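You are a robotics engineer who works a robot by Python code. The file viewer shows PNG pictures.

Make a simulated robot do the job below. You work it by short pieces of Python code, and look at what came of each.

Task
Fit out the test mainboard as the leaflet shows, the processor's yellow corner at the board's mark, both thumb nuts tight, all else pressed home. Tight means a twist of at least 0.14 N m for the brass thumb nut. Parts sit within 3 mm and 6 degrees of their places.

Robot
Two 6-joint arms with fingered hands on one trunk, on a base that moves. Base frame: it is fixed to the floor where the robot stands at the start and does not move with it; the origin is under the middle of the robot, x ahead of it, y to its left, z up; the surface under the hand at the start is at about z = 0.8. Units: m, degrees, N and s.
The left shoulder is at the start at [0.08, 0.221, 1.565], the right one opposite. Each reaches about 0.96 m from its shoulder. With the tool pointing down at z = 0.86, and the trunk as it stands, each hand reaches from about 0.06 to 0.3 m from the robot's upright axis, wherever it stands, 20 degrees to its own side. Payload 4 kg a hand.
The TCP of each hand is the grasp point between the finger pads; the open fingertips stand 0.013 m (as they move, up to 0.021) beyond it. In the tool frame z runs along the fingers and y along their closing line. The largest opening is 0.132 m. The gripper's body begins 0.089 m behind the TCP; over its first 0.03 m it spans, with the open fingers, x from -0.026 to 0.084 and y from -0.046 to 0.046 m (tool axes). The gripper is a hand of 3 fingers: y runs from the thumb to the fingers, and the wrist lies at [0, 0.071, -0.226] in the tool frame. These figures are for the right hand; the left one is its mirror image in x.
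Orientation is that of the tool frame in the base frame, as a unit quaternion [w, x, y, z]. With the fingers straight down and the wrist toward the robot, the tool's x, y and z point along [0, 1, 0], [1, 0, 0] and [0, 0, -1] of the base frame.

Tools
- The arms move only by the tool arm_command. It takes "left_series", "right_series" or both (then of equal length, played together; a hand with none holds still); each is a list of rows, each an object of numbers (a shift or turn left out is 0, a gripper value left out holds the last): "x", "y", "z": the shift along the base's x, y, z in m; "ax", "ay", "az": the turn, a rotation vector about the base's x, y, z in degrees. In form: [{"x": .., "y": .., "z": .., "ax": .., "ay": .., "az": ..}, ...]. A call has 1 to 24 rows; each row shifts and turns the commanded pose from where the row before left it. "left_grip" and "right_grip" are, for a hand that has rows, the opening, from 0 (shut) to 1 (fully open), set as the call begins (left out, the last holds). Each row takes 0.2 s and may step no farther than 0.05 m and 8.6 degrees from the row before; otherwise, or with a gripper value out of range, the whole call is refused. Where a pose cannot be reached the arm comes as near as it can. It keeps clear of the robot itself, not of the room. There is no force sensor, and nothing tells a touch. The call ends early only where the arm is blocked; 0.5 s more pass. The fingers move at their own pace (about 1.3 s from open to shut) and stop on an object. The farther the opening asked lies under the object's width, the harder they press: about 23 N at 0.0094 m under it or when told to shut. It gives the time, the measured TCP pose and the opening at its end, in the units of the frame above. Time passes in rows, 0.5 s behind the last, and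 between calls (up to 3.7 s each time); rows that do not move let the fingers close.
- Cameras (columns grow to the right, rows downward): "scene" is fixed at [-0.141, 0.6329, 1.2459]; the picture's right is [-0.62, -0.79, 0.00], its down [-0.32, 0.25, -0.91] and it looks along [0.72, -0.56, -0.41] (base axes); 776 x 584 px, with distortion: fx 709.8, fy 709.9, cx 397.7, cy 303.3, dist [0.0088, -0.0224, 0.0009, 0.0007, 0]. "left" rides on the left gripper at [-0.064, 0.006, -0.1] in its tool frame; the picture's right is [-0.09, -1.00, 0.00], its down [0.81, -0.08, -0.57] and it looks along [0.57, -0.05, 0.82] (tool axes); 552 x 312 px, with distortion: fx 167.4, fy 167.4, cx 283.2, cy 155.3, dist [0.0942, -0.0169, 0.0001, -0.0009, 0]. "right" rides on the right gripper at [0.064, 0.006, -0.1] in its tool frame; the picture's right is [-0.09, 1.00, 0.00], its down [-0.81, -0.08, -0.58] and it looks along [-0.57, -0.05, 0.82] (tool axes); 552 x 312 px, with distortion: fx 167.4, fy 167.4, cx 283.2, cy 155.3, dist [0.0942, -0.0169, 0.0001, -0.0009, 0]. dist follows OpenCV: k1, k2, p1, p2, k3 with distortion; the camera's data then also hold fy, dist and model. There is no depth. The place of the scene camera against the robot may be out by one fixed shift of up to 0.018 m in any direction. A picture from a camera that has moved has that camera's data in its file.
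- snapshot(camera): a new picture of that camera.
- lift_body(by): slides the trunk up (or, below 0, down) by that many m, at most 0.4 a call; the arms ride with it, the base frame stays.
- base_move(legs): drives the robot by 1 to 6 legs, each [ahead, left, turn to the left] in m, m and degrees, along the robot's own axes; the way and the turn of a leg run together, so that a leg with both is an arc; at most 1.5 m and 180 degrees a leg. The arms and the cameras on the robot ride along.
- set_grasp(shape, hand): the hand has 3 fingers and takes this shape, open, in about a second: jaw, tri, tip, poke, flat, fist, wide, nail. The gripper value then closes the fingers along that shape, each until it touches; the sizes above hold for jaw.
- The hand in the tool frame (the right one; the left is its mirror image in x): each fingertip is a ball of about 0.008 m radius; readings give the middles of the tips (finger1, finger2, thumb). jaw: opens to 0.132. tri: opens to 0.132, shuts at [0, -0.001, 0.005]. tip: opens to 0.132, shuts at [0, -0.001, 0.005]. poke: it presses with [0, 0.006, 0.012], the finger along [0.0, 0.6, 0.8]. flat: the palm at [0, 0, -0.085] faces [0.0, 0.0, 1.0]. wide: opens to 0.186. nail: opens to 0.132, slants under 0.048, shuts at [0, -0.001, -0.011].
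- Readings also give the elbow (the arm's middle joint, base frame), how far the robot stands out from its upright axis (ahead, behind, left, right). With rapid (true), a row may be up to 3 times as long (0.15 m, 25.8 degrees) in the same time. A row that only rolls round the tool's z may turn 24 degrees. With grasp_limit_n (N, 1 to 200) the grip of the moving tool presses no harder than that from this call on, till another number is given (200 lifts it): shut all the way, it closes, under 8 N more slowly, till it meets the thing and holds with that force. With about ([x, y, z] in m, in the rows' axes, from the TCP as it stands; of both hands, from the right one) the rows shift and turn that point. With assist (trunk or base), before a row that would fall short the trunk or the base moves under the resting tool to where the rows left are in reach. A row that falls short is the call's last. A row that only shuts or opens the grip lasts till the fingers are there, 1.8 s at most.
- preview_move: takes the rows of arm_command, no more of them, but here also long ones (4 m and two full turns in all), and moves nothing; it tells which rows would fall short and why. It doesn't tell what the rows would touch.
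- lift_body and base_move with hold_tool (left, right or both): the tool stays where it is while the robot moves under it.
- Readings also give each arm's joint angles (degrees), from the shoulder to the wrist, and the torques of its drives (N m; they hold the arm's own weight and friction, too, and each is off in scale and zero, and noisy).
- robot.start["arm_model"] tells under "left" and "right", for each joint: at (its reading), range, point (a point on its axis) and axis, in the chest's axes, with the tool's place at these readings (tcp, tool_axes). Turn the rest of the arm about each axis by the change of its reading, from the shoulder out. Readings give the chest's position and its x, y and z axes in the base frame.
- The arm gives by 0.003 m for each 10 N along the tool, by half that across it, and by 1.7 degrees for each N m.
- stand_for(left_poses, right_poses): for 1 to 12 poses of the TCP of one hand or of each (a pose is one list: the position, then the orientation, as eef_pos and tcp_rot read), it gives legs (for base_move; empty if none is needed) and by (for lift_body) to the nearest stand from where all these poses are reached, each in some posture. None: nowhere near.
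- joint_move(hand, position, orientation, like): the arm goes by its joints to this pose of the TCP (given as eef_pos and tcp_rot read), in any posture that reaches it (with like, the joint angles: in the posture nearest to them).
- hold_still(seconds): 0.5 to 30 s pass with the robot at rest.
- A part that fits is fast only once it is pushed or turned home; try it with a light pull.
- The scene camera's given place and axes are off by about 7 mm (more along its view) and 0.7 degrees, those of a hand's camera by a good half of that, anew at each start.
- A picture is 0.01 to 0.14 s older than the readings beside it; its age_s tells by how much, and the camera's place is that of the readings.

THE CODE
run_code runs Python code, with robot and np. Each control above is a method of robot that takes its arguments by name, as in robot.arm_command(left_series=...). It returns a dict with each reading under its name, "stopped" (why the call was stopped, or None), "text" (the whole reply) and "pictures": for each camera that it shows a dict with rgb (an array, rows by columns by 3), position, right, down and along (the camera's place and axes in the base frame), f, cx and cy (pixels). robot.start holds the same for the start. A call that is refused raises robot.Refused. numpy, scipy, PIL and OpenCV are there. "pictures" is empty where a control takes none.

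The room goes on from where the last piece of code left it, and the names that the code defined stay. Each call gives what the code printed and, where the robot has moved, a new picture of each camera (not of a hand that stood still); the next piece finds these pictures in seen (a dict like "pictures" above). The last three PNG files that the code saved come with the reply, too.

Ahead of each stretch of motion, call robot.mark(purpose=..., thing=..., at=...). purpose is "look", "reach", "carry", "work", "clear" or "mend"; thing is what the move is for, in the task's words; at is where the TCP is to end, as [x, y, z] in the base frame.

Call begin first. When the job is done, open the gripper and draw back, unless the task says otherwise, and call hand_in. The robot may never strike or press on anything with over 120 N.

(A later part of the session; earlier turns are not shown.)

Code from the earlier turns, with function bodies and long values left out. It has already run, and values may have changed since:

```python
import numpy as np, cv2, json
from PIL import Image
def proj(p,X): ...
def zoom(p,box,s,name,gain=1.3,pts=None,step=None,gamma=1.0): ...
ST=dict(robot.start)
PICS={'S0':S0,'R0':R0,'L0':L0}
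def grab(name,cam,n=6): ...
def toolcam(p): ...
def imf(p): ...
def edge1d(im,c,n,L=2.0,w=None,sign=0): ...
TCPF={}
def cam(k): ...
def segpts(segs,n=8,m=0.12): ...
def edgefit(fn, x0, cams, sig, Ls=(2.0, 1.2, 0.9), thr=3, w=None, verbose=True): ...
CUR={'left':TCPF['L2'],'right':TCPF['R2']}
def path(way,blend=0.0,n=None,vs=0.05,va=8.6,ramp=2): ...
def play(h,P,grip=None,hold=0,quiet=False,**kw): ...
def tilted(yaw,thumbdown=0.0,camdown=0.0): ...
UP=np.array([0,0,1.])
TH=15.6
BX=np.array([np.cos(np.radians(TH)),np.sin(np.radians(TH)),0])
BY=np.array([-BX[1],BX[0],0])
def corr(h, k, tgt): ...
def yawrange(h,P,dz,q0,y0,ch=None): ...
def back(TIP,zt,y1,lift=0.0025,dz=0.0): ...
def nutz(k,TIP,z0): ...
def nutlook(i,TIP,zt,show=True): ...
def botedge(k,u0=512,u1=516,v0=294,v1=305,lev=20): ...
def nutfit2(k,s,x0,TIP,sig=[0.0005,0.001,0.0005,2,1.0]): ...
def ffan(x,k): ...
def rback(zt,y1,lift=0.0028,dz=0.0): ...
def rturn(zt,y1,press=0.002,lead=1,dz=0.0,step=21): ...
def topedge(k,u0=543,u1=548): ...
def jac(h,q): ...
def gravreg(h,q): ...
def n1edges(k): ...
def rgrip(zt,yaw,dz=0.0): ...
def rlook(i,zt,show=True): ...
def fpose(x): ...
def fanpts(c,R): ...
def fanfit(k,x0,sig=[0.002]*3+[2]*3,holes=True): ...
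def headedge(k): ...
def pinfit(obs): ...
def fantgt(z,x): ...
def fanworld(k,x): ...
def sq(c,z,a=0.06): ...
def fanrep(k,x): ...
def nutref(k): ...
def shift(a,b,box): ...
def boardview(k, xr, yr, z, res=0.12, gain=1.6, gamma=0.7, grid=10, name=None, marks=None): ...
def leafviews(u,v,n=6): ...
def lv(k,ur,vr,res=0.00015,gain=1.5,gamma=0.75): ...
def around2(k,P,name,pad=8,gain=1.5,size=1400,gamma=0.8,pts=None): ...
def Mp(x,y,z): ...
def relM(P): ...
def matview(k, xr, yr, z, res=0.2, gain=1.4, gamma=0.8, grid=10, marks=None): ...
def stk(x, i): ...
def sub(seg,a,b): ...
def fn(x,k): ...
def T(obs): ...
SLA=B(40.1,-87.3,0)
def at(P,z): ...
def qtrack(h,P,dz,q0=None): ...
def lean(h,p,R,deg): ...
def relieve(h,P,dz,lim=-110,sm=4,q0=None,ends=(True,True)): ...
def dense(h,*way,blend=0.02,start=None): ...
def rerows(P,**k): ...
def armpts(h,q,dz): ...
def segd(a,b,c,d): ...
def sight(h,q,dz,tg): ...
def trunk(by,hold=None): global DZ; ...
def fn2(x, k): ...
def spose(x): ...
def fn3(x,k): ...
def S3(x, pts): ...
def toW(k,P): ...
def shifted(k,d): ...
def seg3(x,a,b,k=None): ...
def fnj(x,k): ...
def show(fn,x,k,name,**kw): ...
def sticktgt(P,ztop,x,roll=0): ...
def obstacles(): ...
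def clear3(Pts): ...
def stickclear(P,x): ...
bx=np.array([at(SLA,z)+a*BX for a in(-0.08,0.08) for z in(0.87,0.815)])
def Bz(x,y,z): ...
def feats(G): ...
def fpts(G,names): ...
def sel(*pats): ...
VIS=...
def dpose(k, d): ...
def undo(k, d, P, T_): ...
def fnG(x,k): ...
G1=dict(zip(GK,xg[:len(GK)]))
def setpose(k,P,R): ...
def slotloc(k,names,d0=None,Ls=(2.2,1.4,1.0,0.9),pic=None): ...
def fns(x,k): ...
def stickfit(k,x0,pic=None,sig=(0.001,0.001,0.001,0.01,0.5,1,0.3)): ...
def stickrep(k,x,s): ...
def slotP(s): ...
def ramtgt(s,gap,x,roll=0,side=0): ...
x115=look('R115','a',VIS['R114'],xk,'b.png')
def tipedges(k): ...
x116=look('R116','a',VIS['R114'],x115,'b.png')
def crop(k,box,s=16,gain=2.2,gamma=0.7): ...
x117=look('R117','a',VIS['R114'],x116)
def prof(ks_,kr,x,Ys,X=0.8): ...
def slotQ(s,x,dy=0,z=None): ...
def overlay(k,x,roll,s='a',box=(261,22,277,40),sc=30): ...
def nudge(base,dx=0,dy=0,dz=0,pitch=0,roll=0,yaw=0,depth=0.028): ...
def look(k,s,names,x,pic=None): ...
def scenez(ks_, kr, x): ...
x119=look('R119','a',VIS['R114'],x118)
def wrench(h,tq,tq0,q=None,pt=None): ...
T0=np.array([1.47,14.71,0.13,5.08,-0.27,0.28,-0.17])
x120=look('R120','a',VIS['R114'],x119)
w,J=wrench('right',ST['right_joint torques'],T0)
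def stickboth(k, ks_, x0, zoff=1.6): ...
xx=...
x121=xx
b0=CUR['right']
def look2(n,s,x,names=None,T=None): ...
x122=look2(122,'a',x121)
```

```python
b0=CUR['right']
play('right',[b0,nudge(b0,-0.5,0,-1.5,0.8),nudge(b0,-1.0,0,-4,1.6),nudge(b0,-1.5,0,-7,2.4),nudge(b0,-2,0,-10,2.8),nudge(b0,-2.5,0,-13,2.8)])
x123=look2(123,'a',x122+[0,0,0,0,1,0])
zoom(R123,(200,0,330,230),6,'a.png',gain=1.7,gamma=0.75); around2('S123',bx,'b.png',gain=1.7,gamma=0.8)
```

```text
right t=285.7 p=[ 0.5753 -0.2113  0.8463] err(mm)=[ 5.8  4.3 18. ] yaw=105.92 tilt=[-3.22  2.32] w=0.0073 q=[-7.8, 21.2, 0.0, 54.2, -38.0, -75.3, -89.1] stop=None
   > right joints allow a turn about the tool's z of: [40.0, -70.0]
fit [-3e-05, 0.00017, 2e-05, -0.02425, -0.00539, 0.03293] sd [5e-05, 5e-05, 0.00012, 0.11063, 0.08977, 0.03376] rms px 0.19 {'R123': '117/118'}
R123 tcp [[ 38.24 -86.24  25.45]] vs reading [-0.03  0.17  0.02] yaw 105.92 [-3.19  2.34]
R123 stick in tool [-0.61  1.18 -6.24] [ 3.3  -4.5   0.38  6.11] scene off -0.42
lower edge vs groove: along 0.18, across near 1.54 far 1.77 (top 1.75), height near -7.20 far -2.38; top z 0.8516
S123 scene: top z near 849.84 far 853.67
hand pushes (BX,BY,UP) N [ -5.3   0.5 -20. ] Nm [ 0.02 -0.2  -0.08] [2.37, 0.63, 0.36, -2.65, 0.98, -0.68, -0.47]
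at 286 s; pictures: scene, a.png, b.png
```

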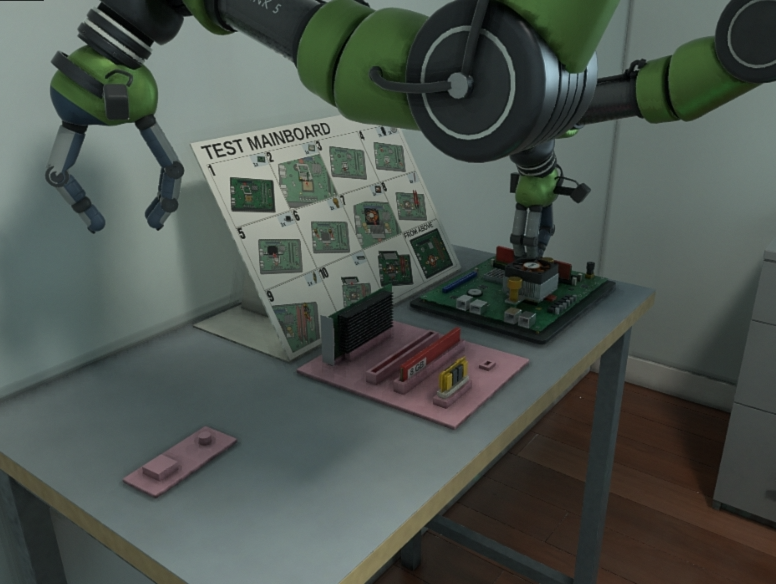

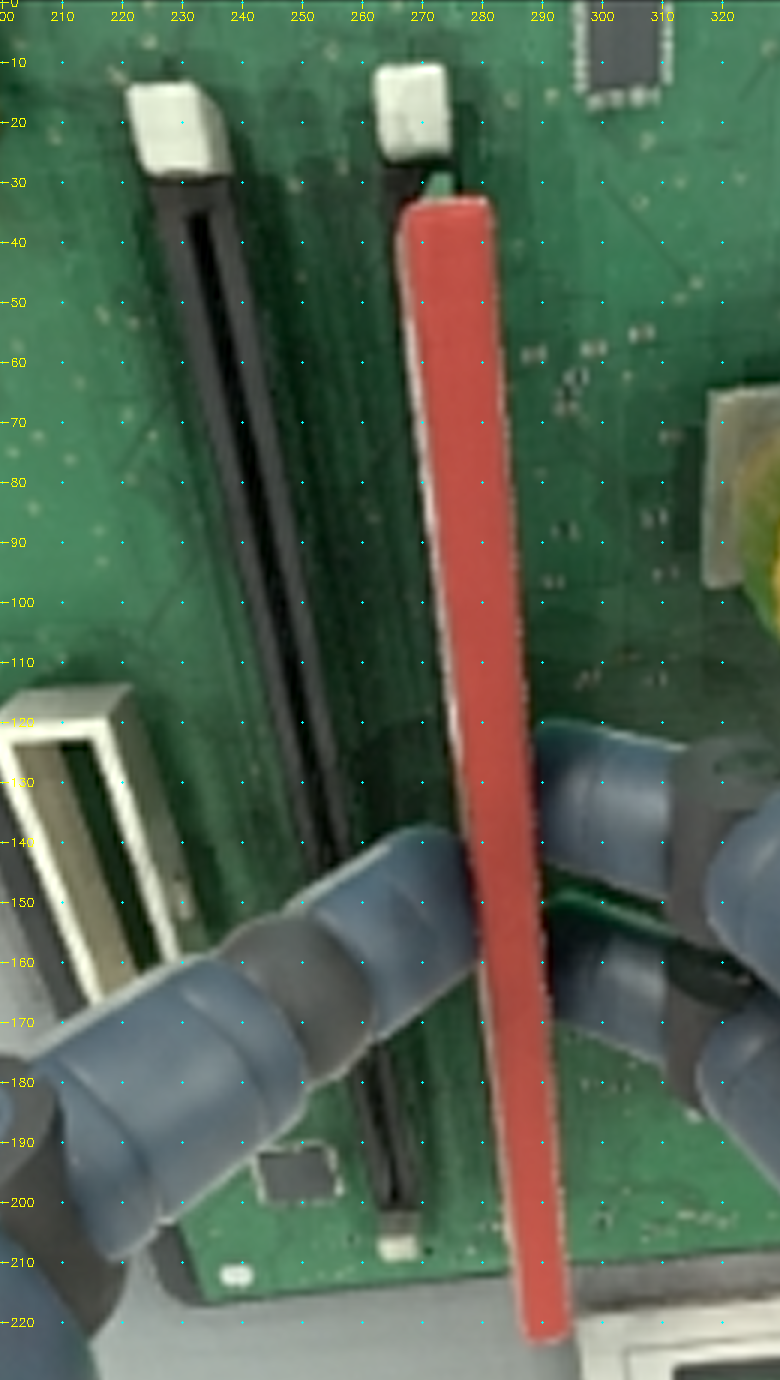

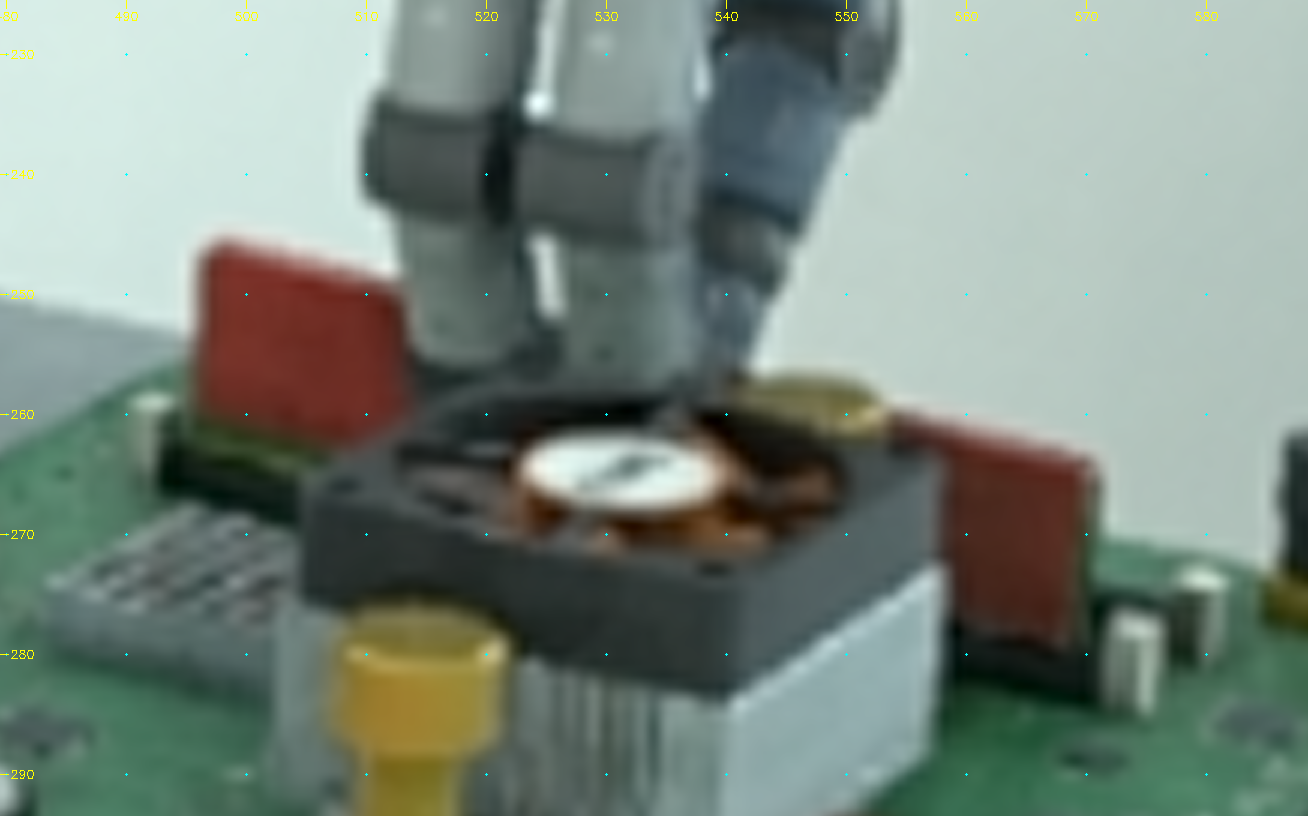

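```python
RO=np.array([0.0,0.0027,0.0033])  # true minus commanded, here, unloaded
def vpose(s,x,z,tilt=3.3):
    R=tilted(TH+90+G1['dy'],tilt); return (at(slotQ(s,x),z)+0.0002*BY-RO,R)
b0=CUR['right']; P,R=TCPF['R123']
neutral=(P-RO+0.0012*UP,vpose('a',40,0)[1]); print(((neutral[0]-b0[0])*1e3).round(1))
robot.mark(purpose='work',thing='RAM stick',at=at(slotQ('a',88),0.86).round(4).tolist())
play('right',path([b0,neutral],n=3,ramp=1))
play('right',[neutral,neutral]+path([neutral,(neutral[0]+0.016*UP+0.003*BX,neutral[1]),vpose('a',70,0.874),vpose('a',88,0.872)],blend=0.006,vs=0.025,ramp=1)[1:],grip=0.014/0.132)
grab('R124','right'); grab('S124','scene',n=12); zoom(R124,(180,0,360,230),6,'a.png',gain=1.7,gamma=0.75); around2('S124',bx,'b.png',gain=1.7,gamma=0.8); scenez('S124','R122',x122)
```

```text
[ 6.   2.3 14.9]
right t=286.6 p=[ 0.5754 -0.2095  0.8467] err(mm)=[-0.2  3.9  3.4] yaw=105.53 tilt=[-0.95  2.76] w=0.0063 q=[-8.0, 18.8, 0.0, 58.5, -38.2, -75.3, -88.2] stop=None
   > right joints allow a turn about the tool's z of: [70.0, -70.0]
right t=288.9 p=[ 0.6212 -0.1978  0.8725] err(mm)=[-2.5  3.   3.8] yaw=105.53 tilt=[-0.95  2.76] w=0.0133 q=[-8.6, 27.3, 0.0, 49.7, -38.2, -75.4, -87.6] stop=None
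   > right joints allow a turn about the tool's z of: [30.0, -70.0]
S124 scene: top z near 849.34 far 853.73
at 289 s; pictures: scene, right, a.png, b.png
```

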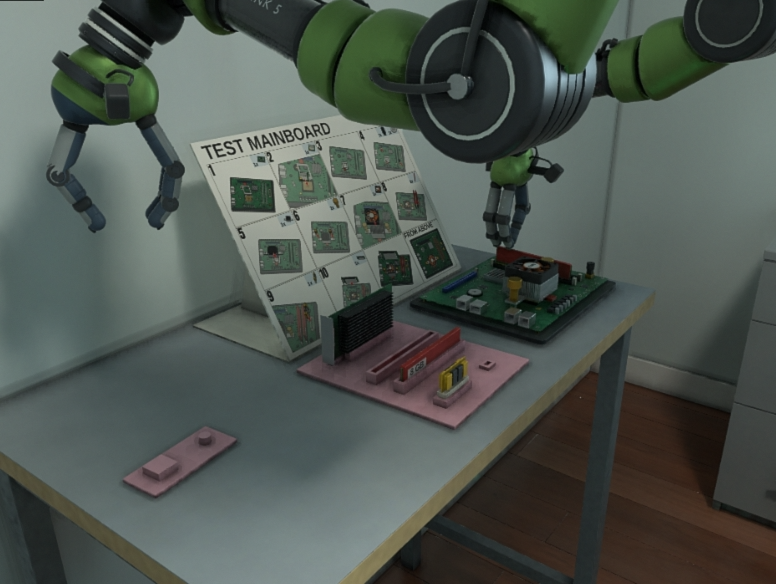

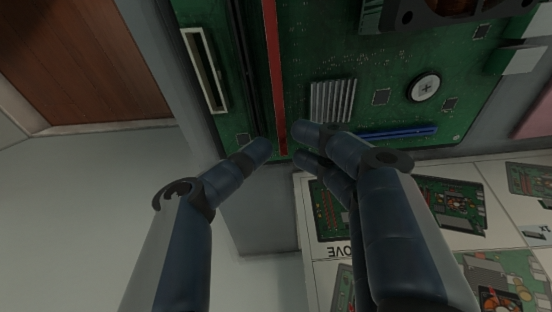

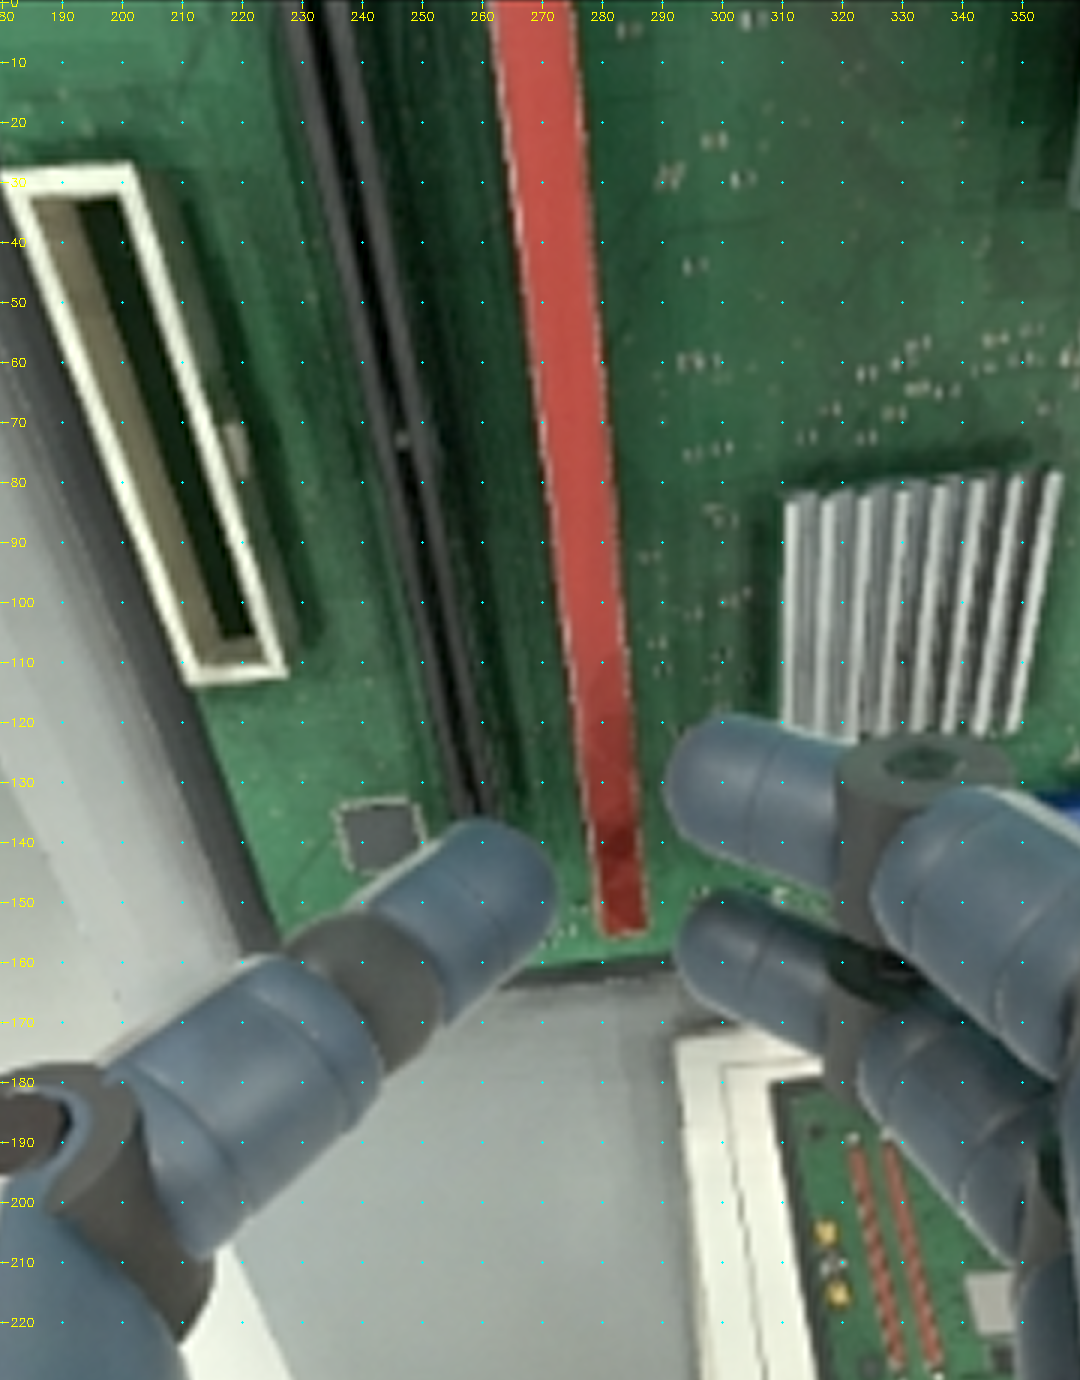

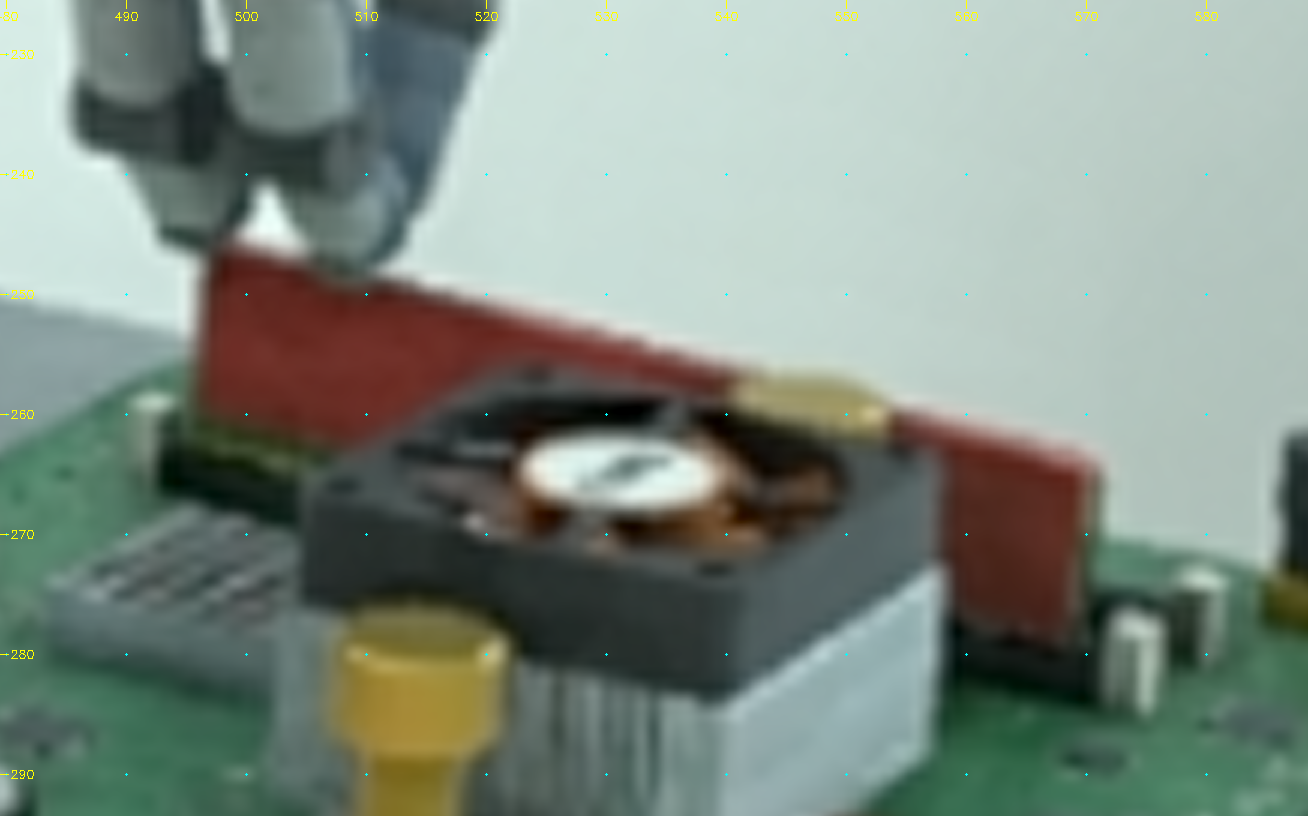

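```python
VF=sel('gb[12]?','h*')
slotloc('R124',VF)
def topy(k,s,xr,z0,z1):  # lateral place of a standing stick's top, from the hand camera
    def fn(x,kk):
        A=slotQ(s,xr[0],x[0],z0); Bq=slotQ(s,xr[1],x[1],z1)
        return segpts([(A+sg*0.0032*BY,Bq+sg*0.0032*BY) for sg in(1,-1)],n=20,m=0.02)
    return edgefit(fn,[0.5,0.5],{k:cam(k)},[3,3],Ls=(3,2,1.2),w=np.array([1,-1,0.]),verbose=False).round(2)
ty=topy('R124','a',(15,98),0.8522,0.8556); print('top sideways',ty)
T1=np.array(ST['right_joint torques'])
tg=(at(slotQ('a',86,ty[1]*0.6+0.3),0.8655),TCPF['R124'][1]); b0=corr('right','R124',tg); print(((b0[0]-CUR['right'][0])*1e3).round(1))
play('right',[CUR['right'],nudge(b0,0,0,5.5),nudge(b0,0,0,3),nudge(b0,0,0,0),nudge(b0,-1,0,-4),nudge(b0,-2,0,-8),nudge(b0,-3,0,-12),nudge(b0,-4,0,-16)],grip=0.0)
grab('R125','right'); grab('S125','scene',n=12); slotloc('R125',VF); print(ST['right_fingertips'])
w,J=wrench('right',ST['right_joint torques'],T1); print('hand pushes (BX,BY,UP) N',w[:3].round(1),'Nm',w[3:].round(2))
zoom(R125,(180,0,360,230),6,'a.png',gain=1.7,gamma=0.75); around2('S125',bx,'b.png',gain=1.7,gamma=0.8)
```

```text
fit [-0.00044, -0.00063, -0.0007, 0.00904, 0.00781, 0.10465] sd [0.00016, 0.00012, 0.00024, 0.11855, 0.11694, 0.08464] rms px 0.23 {'R124': '80/84'}
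R124 tcp [[ 85.63 -86.47  52.63]] vs reading [-0.44 -0.63 -0.7 ] yaw 105.67 [-0.93  2.72]
top sideways [1.13 1.06]
[ 0.3  0.2 -7. ]
right t=290.6 p=[ 0.6241 -0.1971  0.8623] err(mm)=[ 3.9  4.5 16.6] yaw=105.65 tilt=[-0.36  2.61] w=0.0000 q=[-8.7, 29.1, 0.0, 44.3, -39.1, -72.4, -84.8] stop=None
   > right joints allow a turn about the tool's z of: [20.0, -70.0]
fit [0.00109, 0.00063, -0.00102, 0.02317, -0.03864, -0.00769] sd [0.00013, 9e-05, 0.0002, 0.12069, 0.1229, 0.07451] rms px 0.16 {'R125': '82/84'}
R125 tcp [[ 90.16 -85.3   42.  ]] vs reading [ 1.09  0.63 -1.02] yaw 105.64 [-0.26  2.59]
[[0.012, 0.0042, 0.0043], [-0.0117, 0.0031, 0.0039], [0.0006, -0.0045, 0.0034]]
hand pushes (BX,BY,UP) N [ -4.2   0.9 -20.9] Nm [ 0.1  -0.23 -0.11]
at 291 s; pictures: scene, right, a.png, b.png
```

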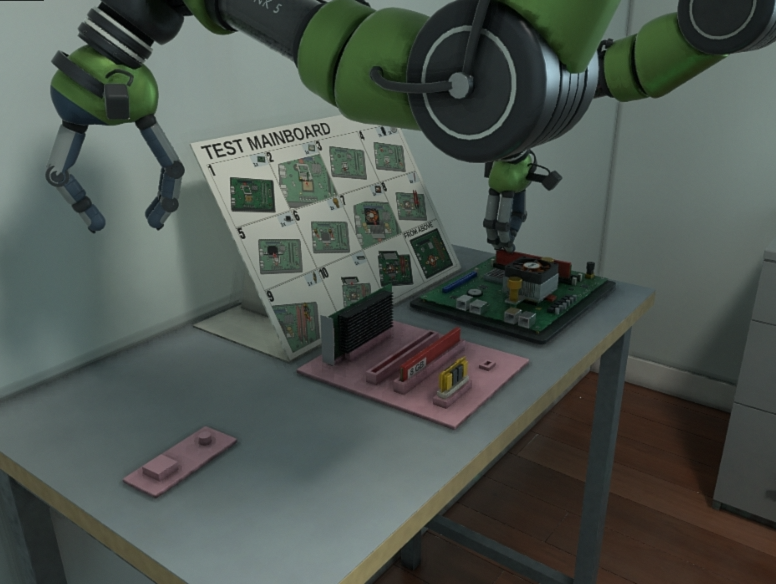

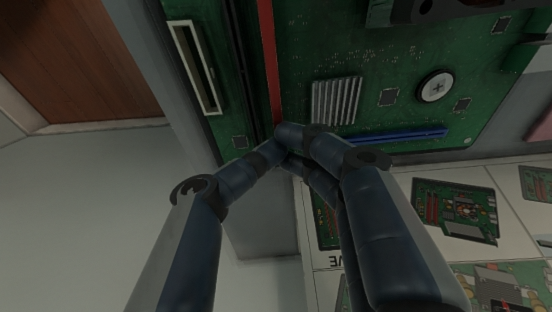

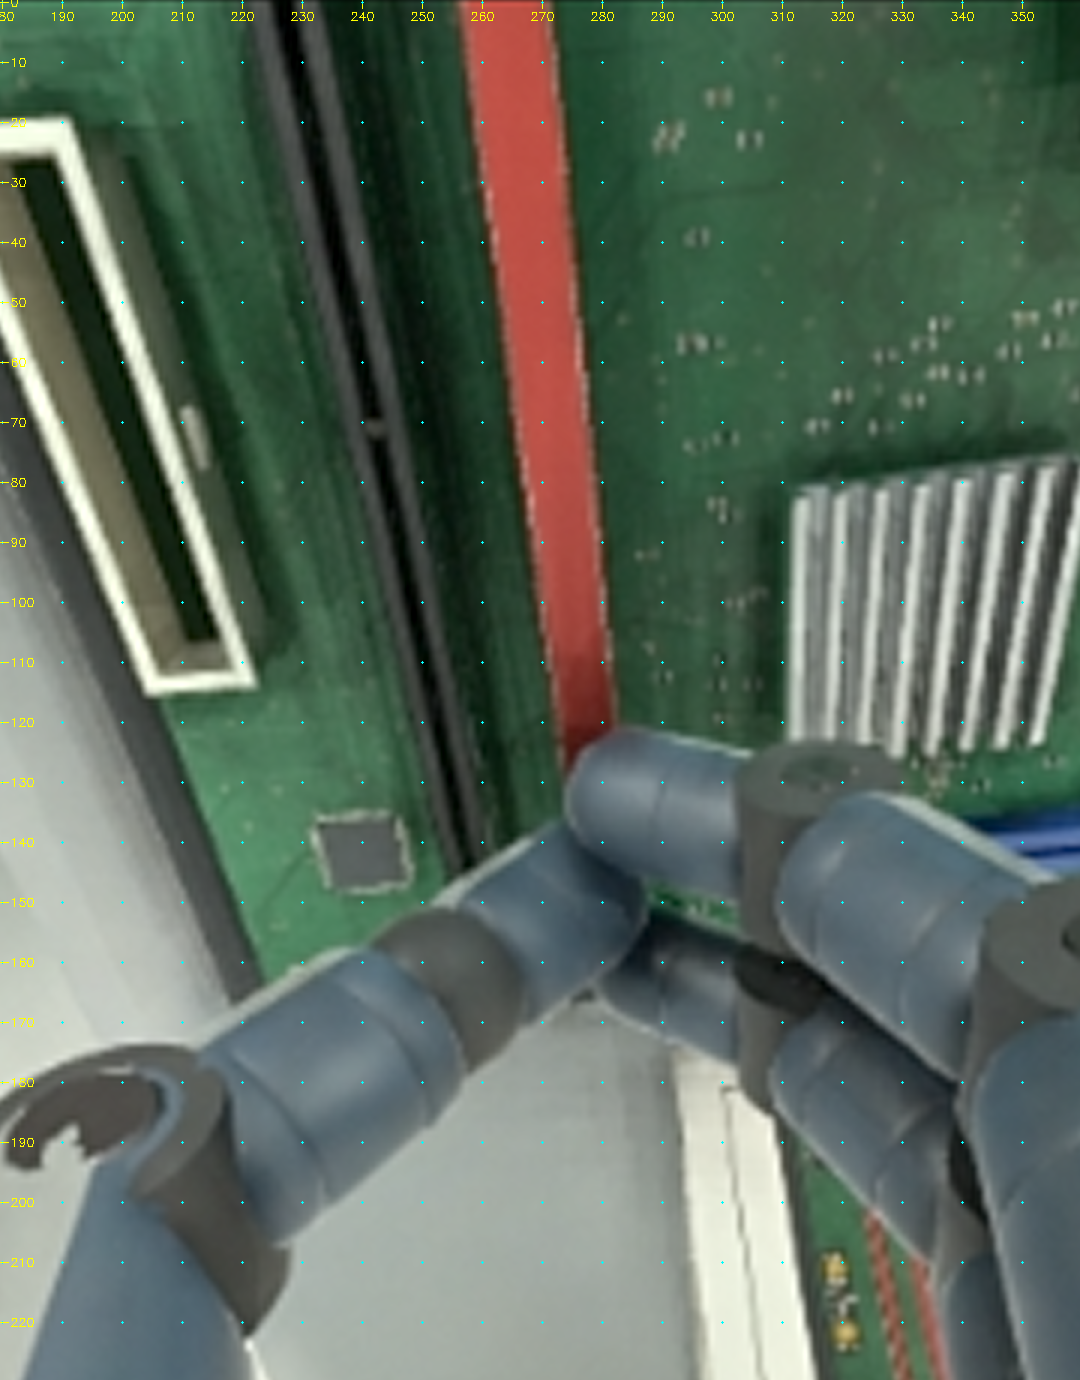

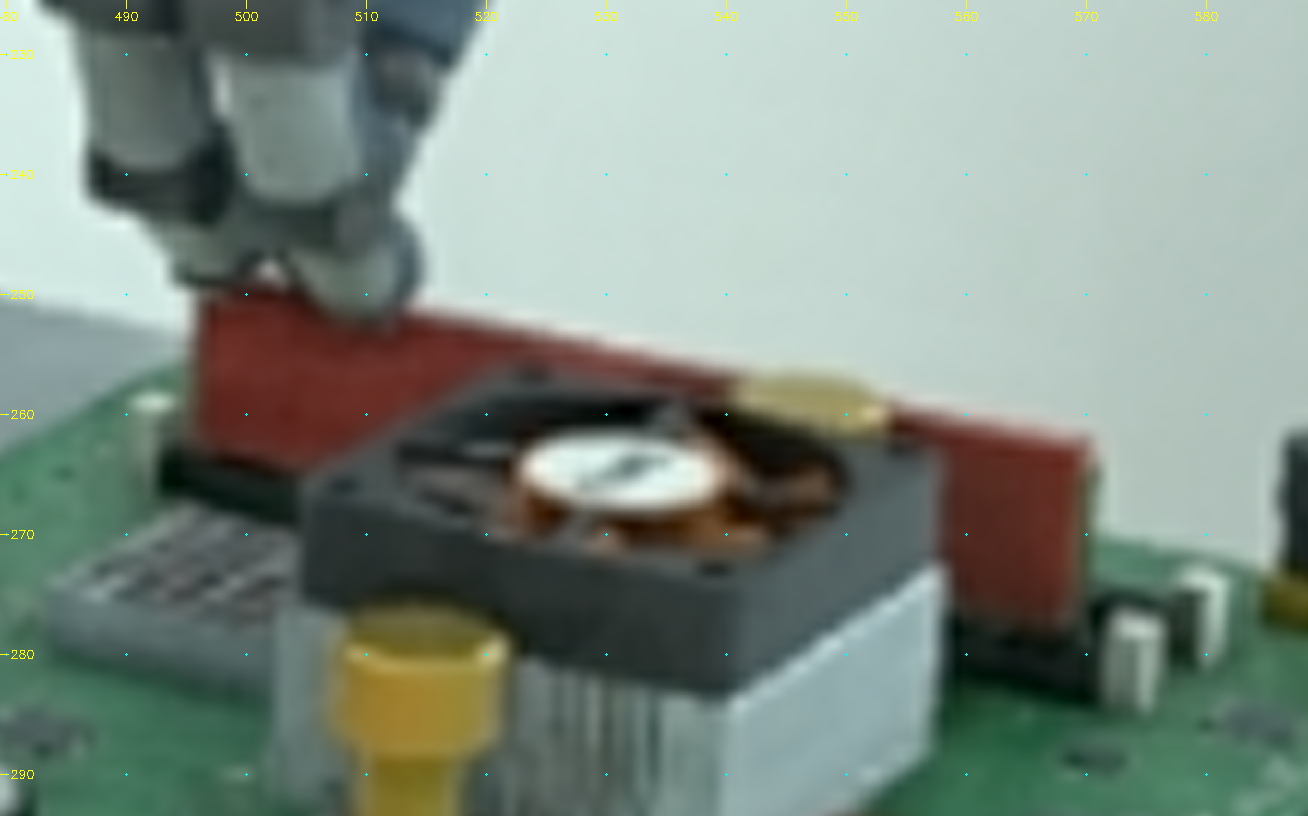

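```python
def topz(ks_,s,xs_=(-20,-10,62,70,95),dy=0.0,z0=0.851):
    c=cam(ks_); im=imf(c); out=[]
    for x in xs_:
        P=np.array([slotQ(s,x+u,dy-2.6,z0-0.0002) for u in np.linspace(-3,3,7)]); uv=proj(c,P); n=proj(c,P+0.001*UP)-uv; sc=np.linalg.norm(n[0])
        t=[edge1d(im,u,n[0]/sc,3.5,[0,1,0])[0] for u in uv]; t=np.array([a if a is not None else np.nan for a in t]); out.append(z0*1e3+np.nanmedian(t)/sc)
    print(ks_,dict(zip(xs_,np.round(out,2).tolist())))
print(topy('R125','a',(20,75),0.851,0.850))
topz('S124','a',dy=1.1); topz('S125','a',xs_=(-20,-10,45,55,62),dy=0.8); topz('S124','a',xs_=(-20,-10,45,55,62),dy=1.1)
```

```text
[0.32 0.29]
S124 {-20: 849.13, -10: 849.7, 62: 852.84, 70: 853.18, 95: 853.75}
S125 {-20: 850.92, -10: 851.08, 45: 850.44, 55: 850.4, 62: 850.18}
S124 {-20: 849.13, -10: 849.7, 45: 852.36, 55: 852.59, 62: 852.84}
at 291 s; pictures: none, as the robot has not moved
```

```python
b1=CUR['right']; Rv=b0[1]
c0=(at(slotQ('a',35,0.3),0.864)-RO+[0.0005,0,0],Rv)
PP=path([b1,(b0[0]+0.001*UP,Rv),(b0[0]+0.008*UP-0.004*BX,Rv),(c0[0]+0.009*UP+0.004*BX,Rv),(c0[0]+0.003*UP,Rv)],blend=0.004,vs=0.02,ramp=1)
PP+=[c0]+[nudge(c0,-0.1*d,0,-d) for d in(4,9,14,19,24,28)]
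robot.mark(purpose='work',thing='RAM stick',at=at(slotQ('a',35),0.86).round(4).tolist())
play('right',PP)
grab('R126','right'); grab('S126','scene',n=12); slotloc('R126',sel('gb[01]?','l?0?','h?[nlr]')); print(ST['right_fingertips'])
w,J=wrench('right',ST['right_joint torques'],T0); print('hand pushes (BX,BY,UP) N',w[:3].round(1),'Nm',w[3:].round(2))
ty=topy('R126','a',(-20,15),0.850,0.850); print(ty); topz('S126','a',xs_=(-20,-10,80,90,98),dy=ty.mean(),z0=0.849)
zoom(R126,(180,0,360,230),6,'a.png',gain=1.7,gamma=0.75); around2('S126',bx,'b.png',gain=1.7,gamma=0.8)
```

```text
right t=293.5 p=[ 0.574  -0.2074  0.8567] err(mm)=[ 3.6  8.2 24. ] yaw=105.89 tilt=[0.46 2.49] w=0.0000 q=[-8.2, 18.0, 0.0, 60.5, -38.5, -75.3, -88.1] stop=None
   > right joints allow a turn about the tool's z of: [60.0, -70.0]
fit [0.00071, 0.0005, -0.00093, 0.01377, -0.07765, 0.01661] sd [9e-05, 7e-05, 0.00017, 0.11866, 0.13612, 0.04645] rms px 0.17 {'R126': '106/106'}
R126 tcp [[ 37.92 -82.37  35.85]] vs reading [ 0.71  0.5  -0.93] yaw 105.94 [0.66 2.47]
[[0.0125, 0.0017, 0.0029], [-0.0116, -0.0043, -0.0032], [0.0001, 0.0011, -0.001]]
hand pushes (BX,BY,UP) N [ -1.2  -7.  -32.5] Nm [ 0.06 -0.42 -0.  ]
[1.33 1.29]
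S126 {-20: 850.81, -10: 850.4, 80: 850.41, 90: 850.15, 98: 850.11}
at 294 s; pictures: scene, right, a.png, b.png
```

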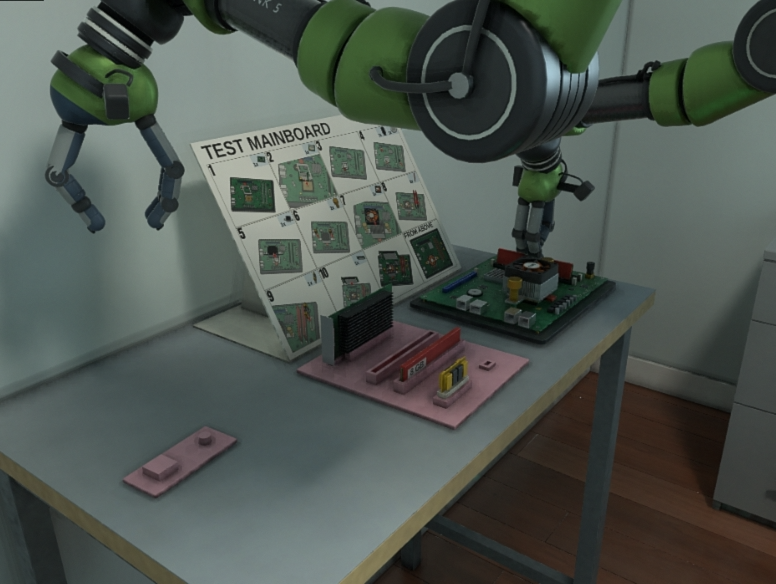

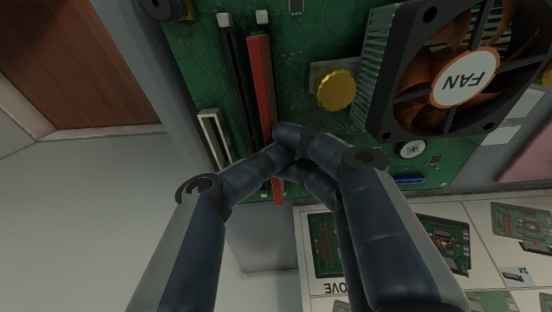

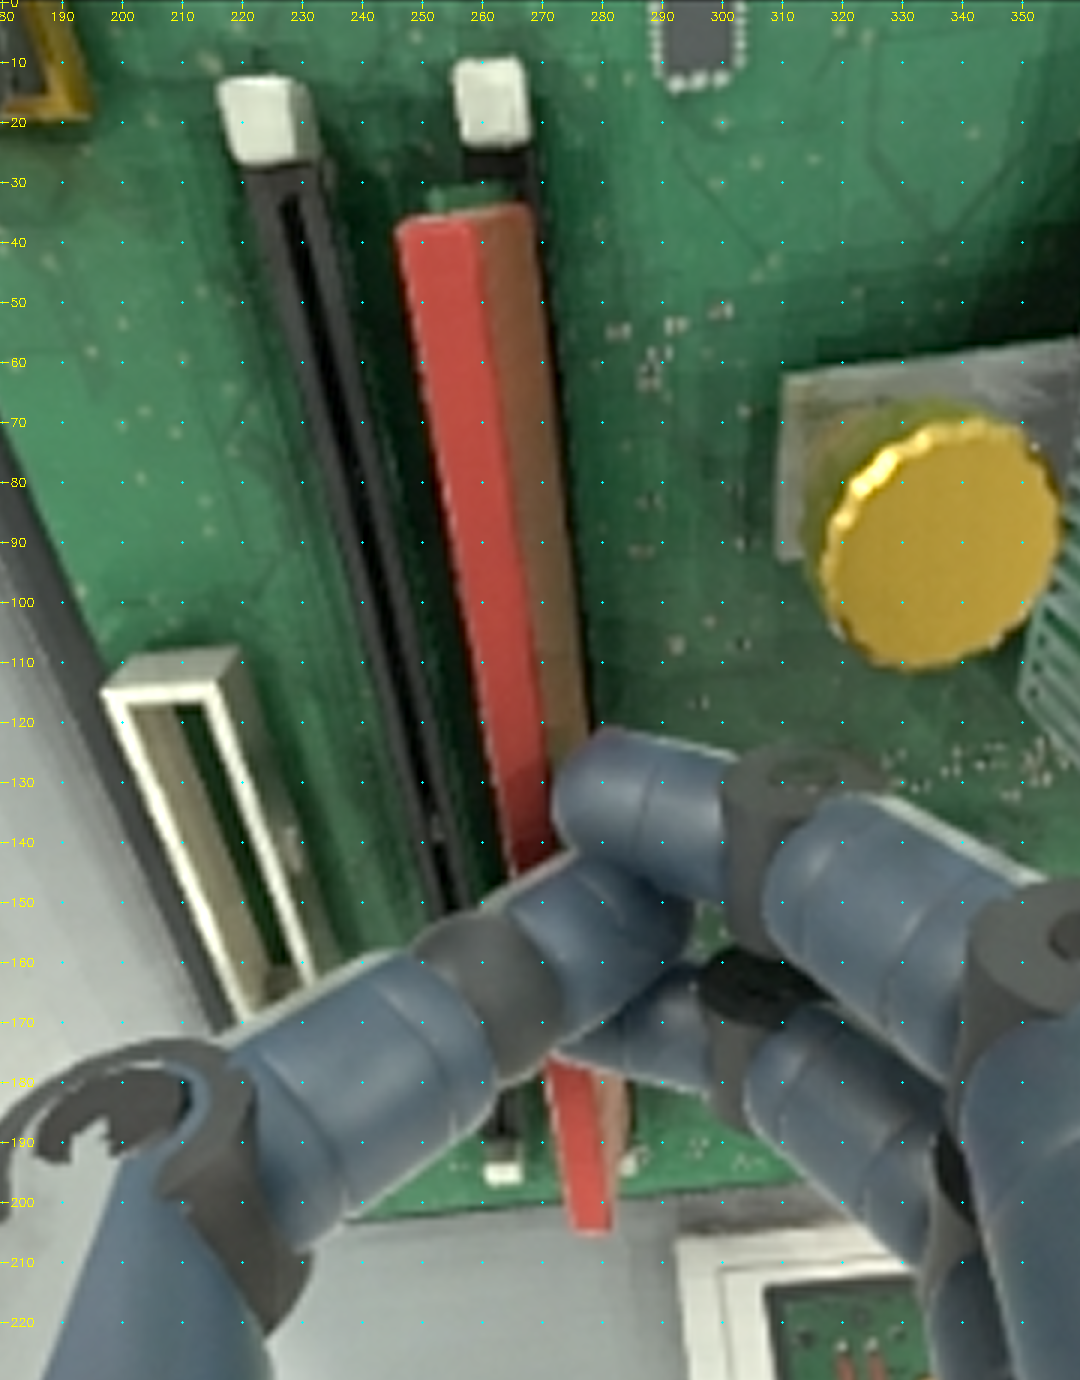

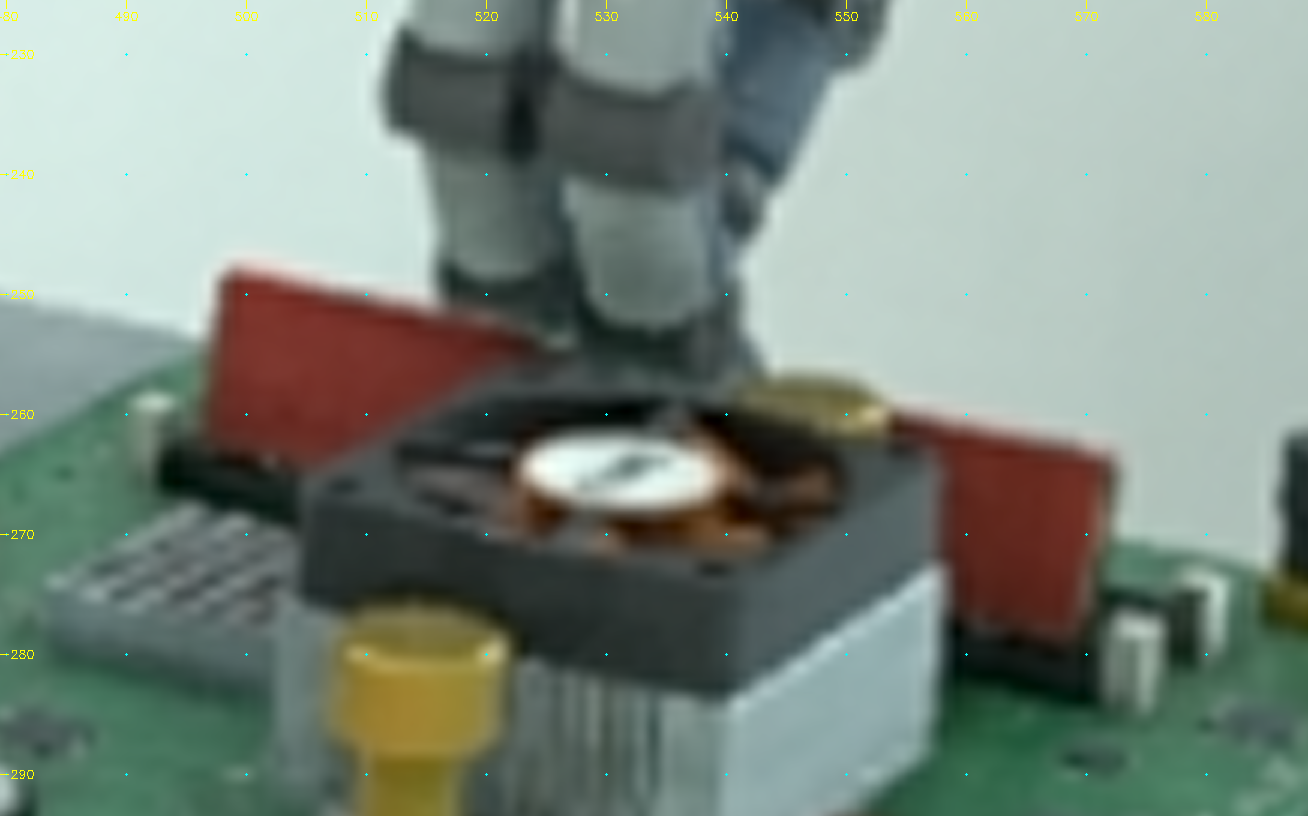

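```python
b1=CUR['right']
PP=[b1,nudge(c0,-2,2,-20),nudge(c0,-1,3,-10),nudge(c0,0,2,0),nudge(c0,0,1,8),nudge(c0,0,0.5,12)]
play('right',PP)
grab('R127','right'); grab('S127','scene',n=12); VN=sel('gb[01]?','l?0?','h?[nlr]'); slotloc('R127',VN); print(ST['right_fingertips'])
zoom(R127,(180,0,360,230),6,'a.png',gain=1.7,gamma=0.75); around2('S127',bx,'b.png',gain=1.7,gamma=0.8)
```

```text
right t=295.2 p=[ 0.573  -0.212   0.8781] err(mm)=[0.  2.3 5.4] yaw=105.64 tilt=[-0.96  2.76] w=0.0000 q=[-8.0, 16.7, 0.0, 66.6, -37.4, -80.0, -92.1] stop=None
   > right joints allow a turn about the tool's z of: [280.0, -60.0]
fit [0.00055, 0.00069, -0.00104, 0.01465, -0.04027, -0.00573] sd [0.00012, 0.00011, 0.00019, 0.11944, 0.1229, 0.04593] rms px 0.16 {'R127': '106/106'}
R127 tcp [[ 36.01 -86.12  56.08]] vs reading [ 0.55  0.69 -1.04] yaw 105.67 [-0.89  2.71]
[[0.012, 0.0013, 0.0033], [-0.0118, -0.0045, 0.0012], [-0.0004, 0.0001, 0.0006]]
at 296 s; pictures: scene, right, left, a.png, b.png
```

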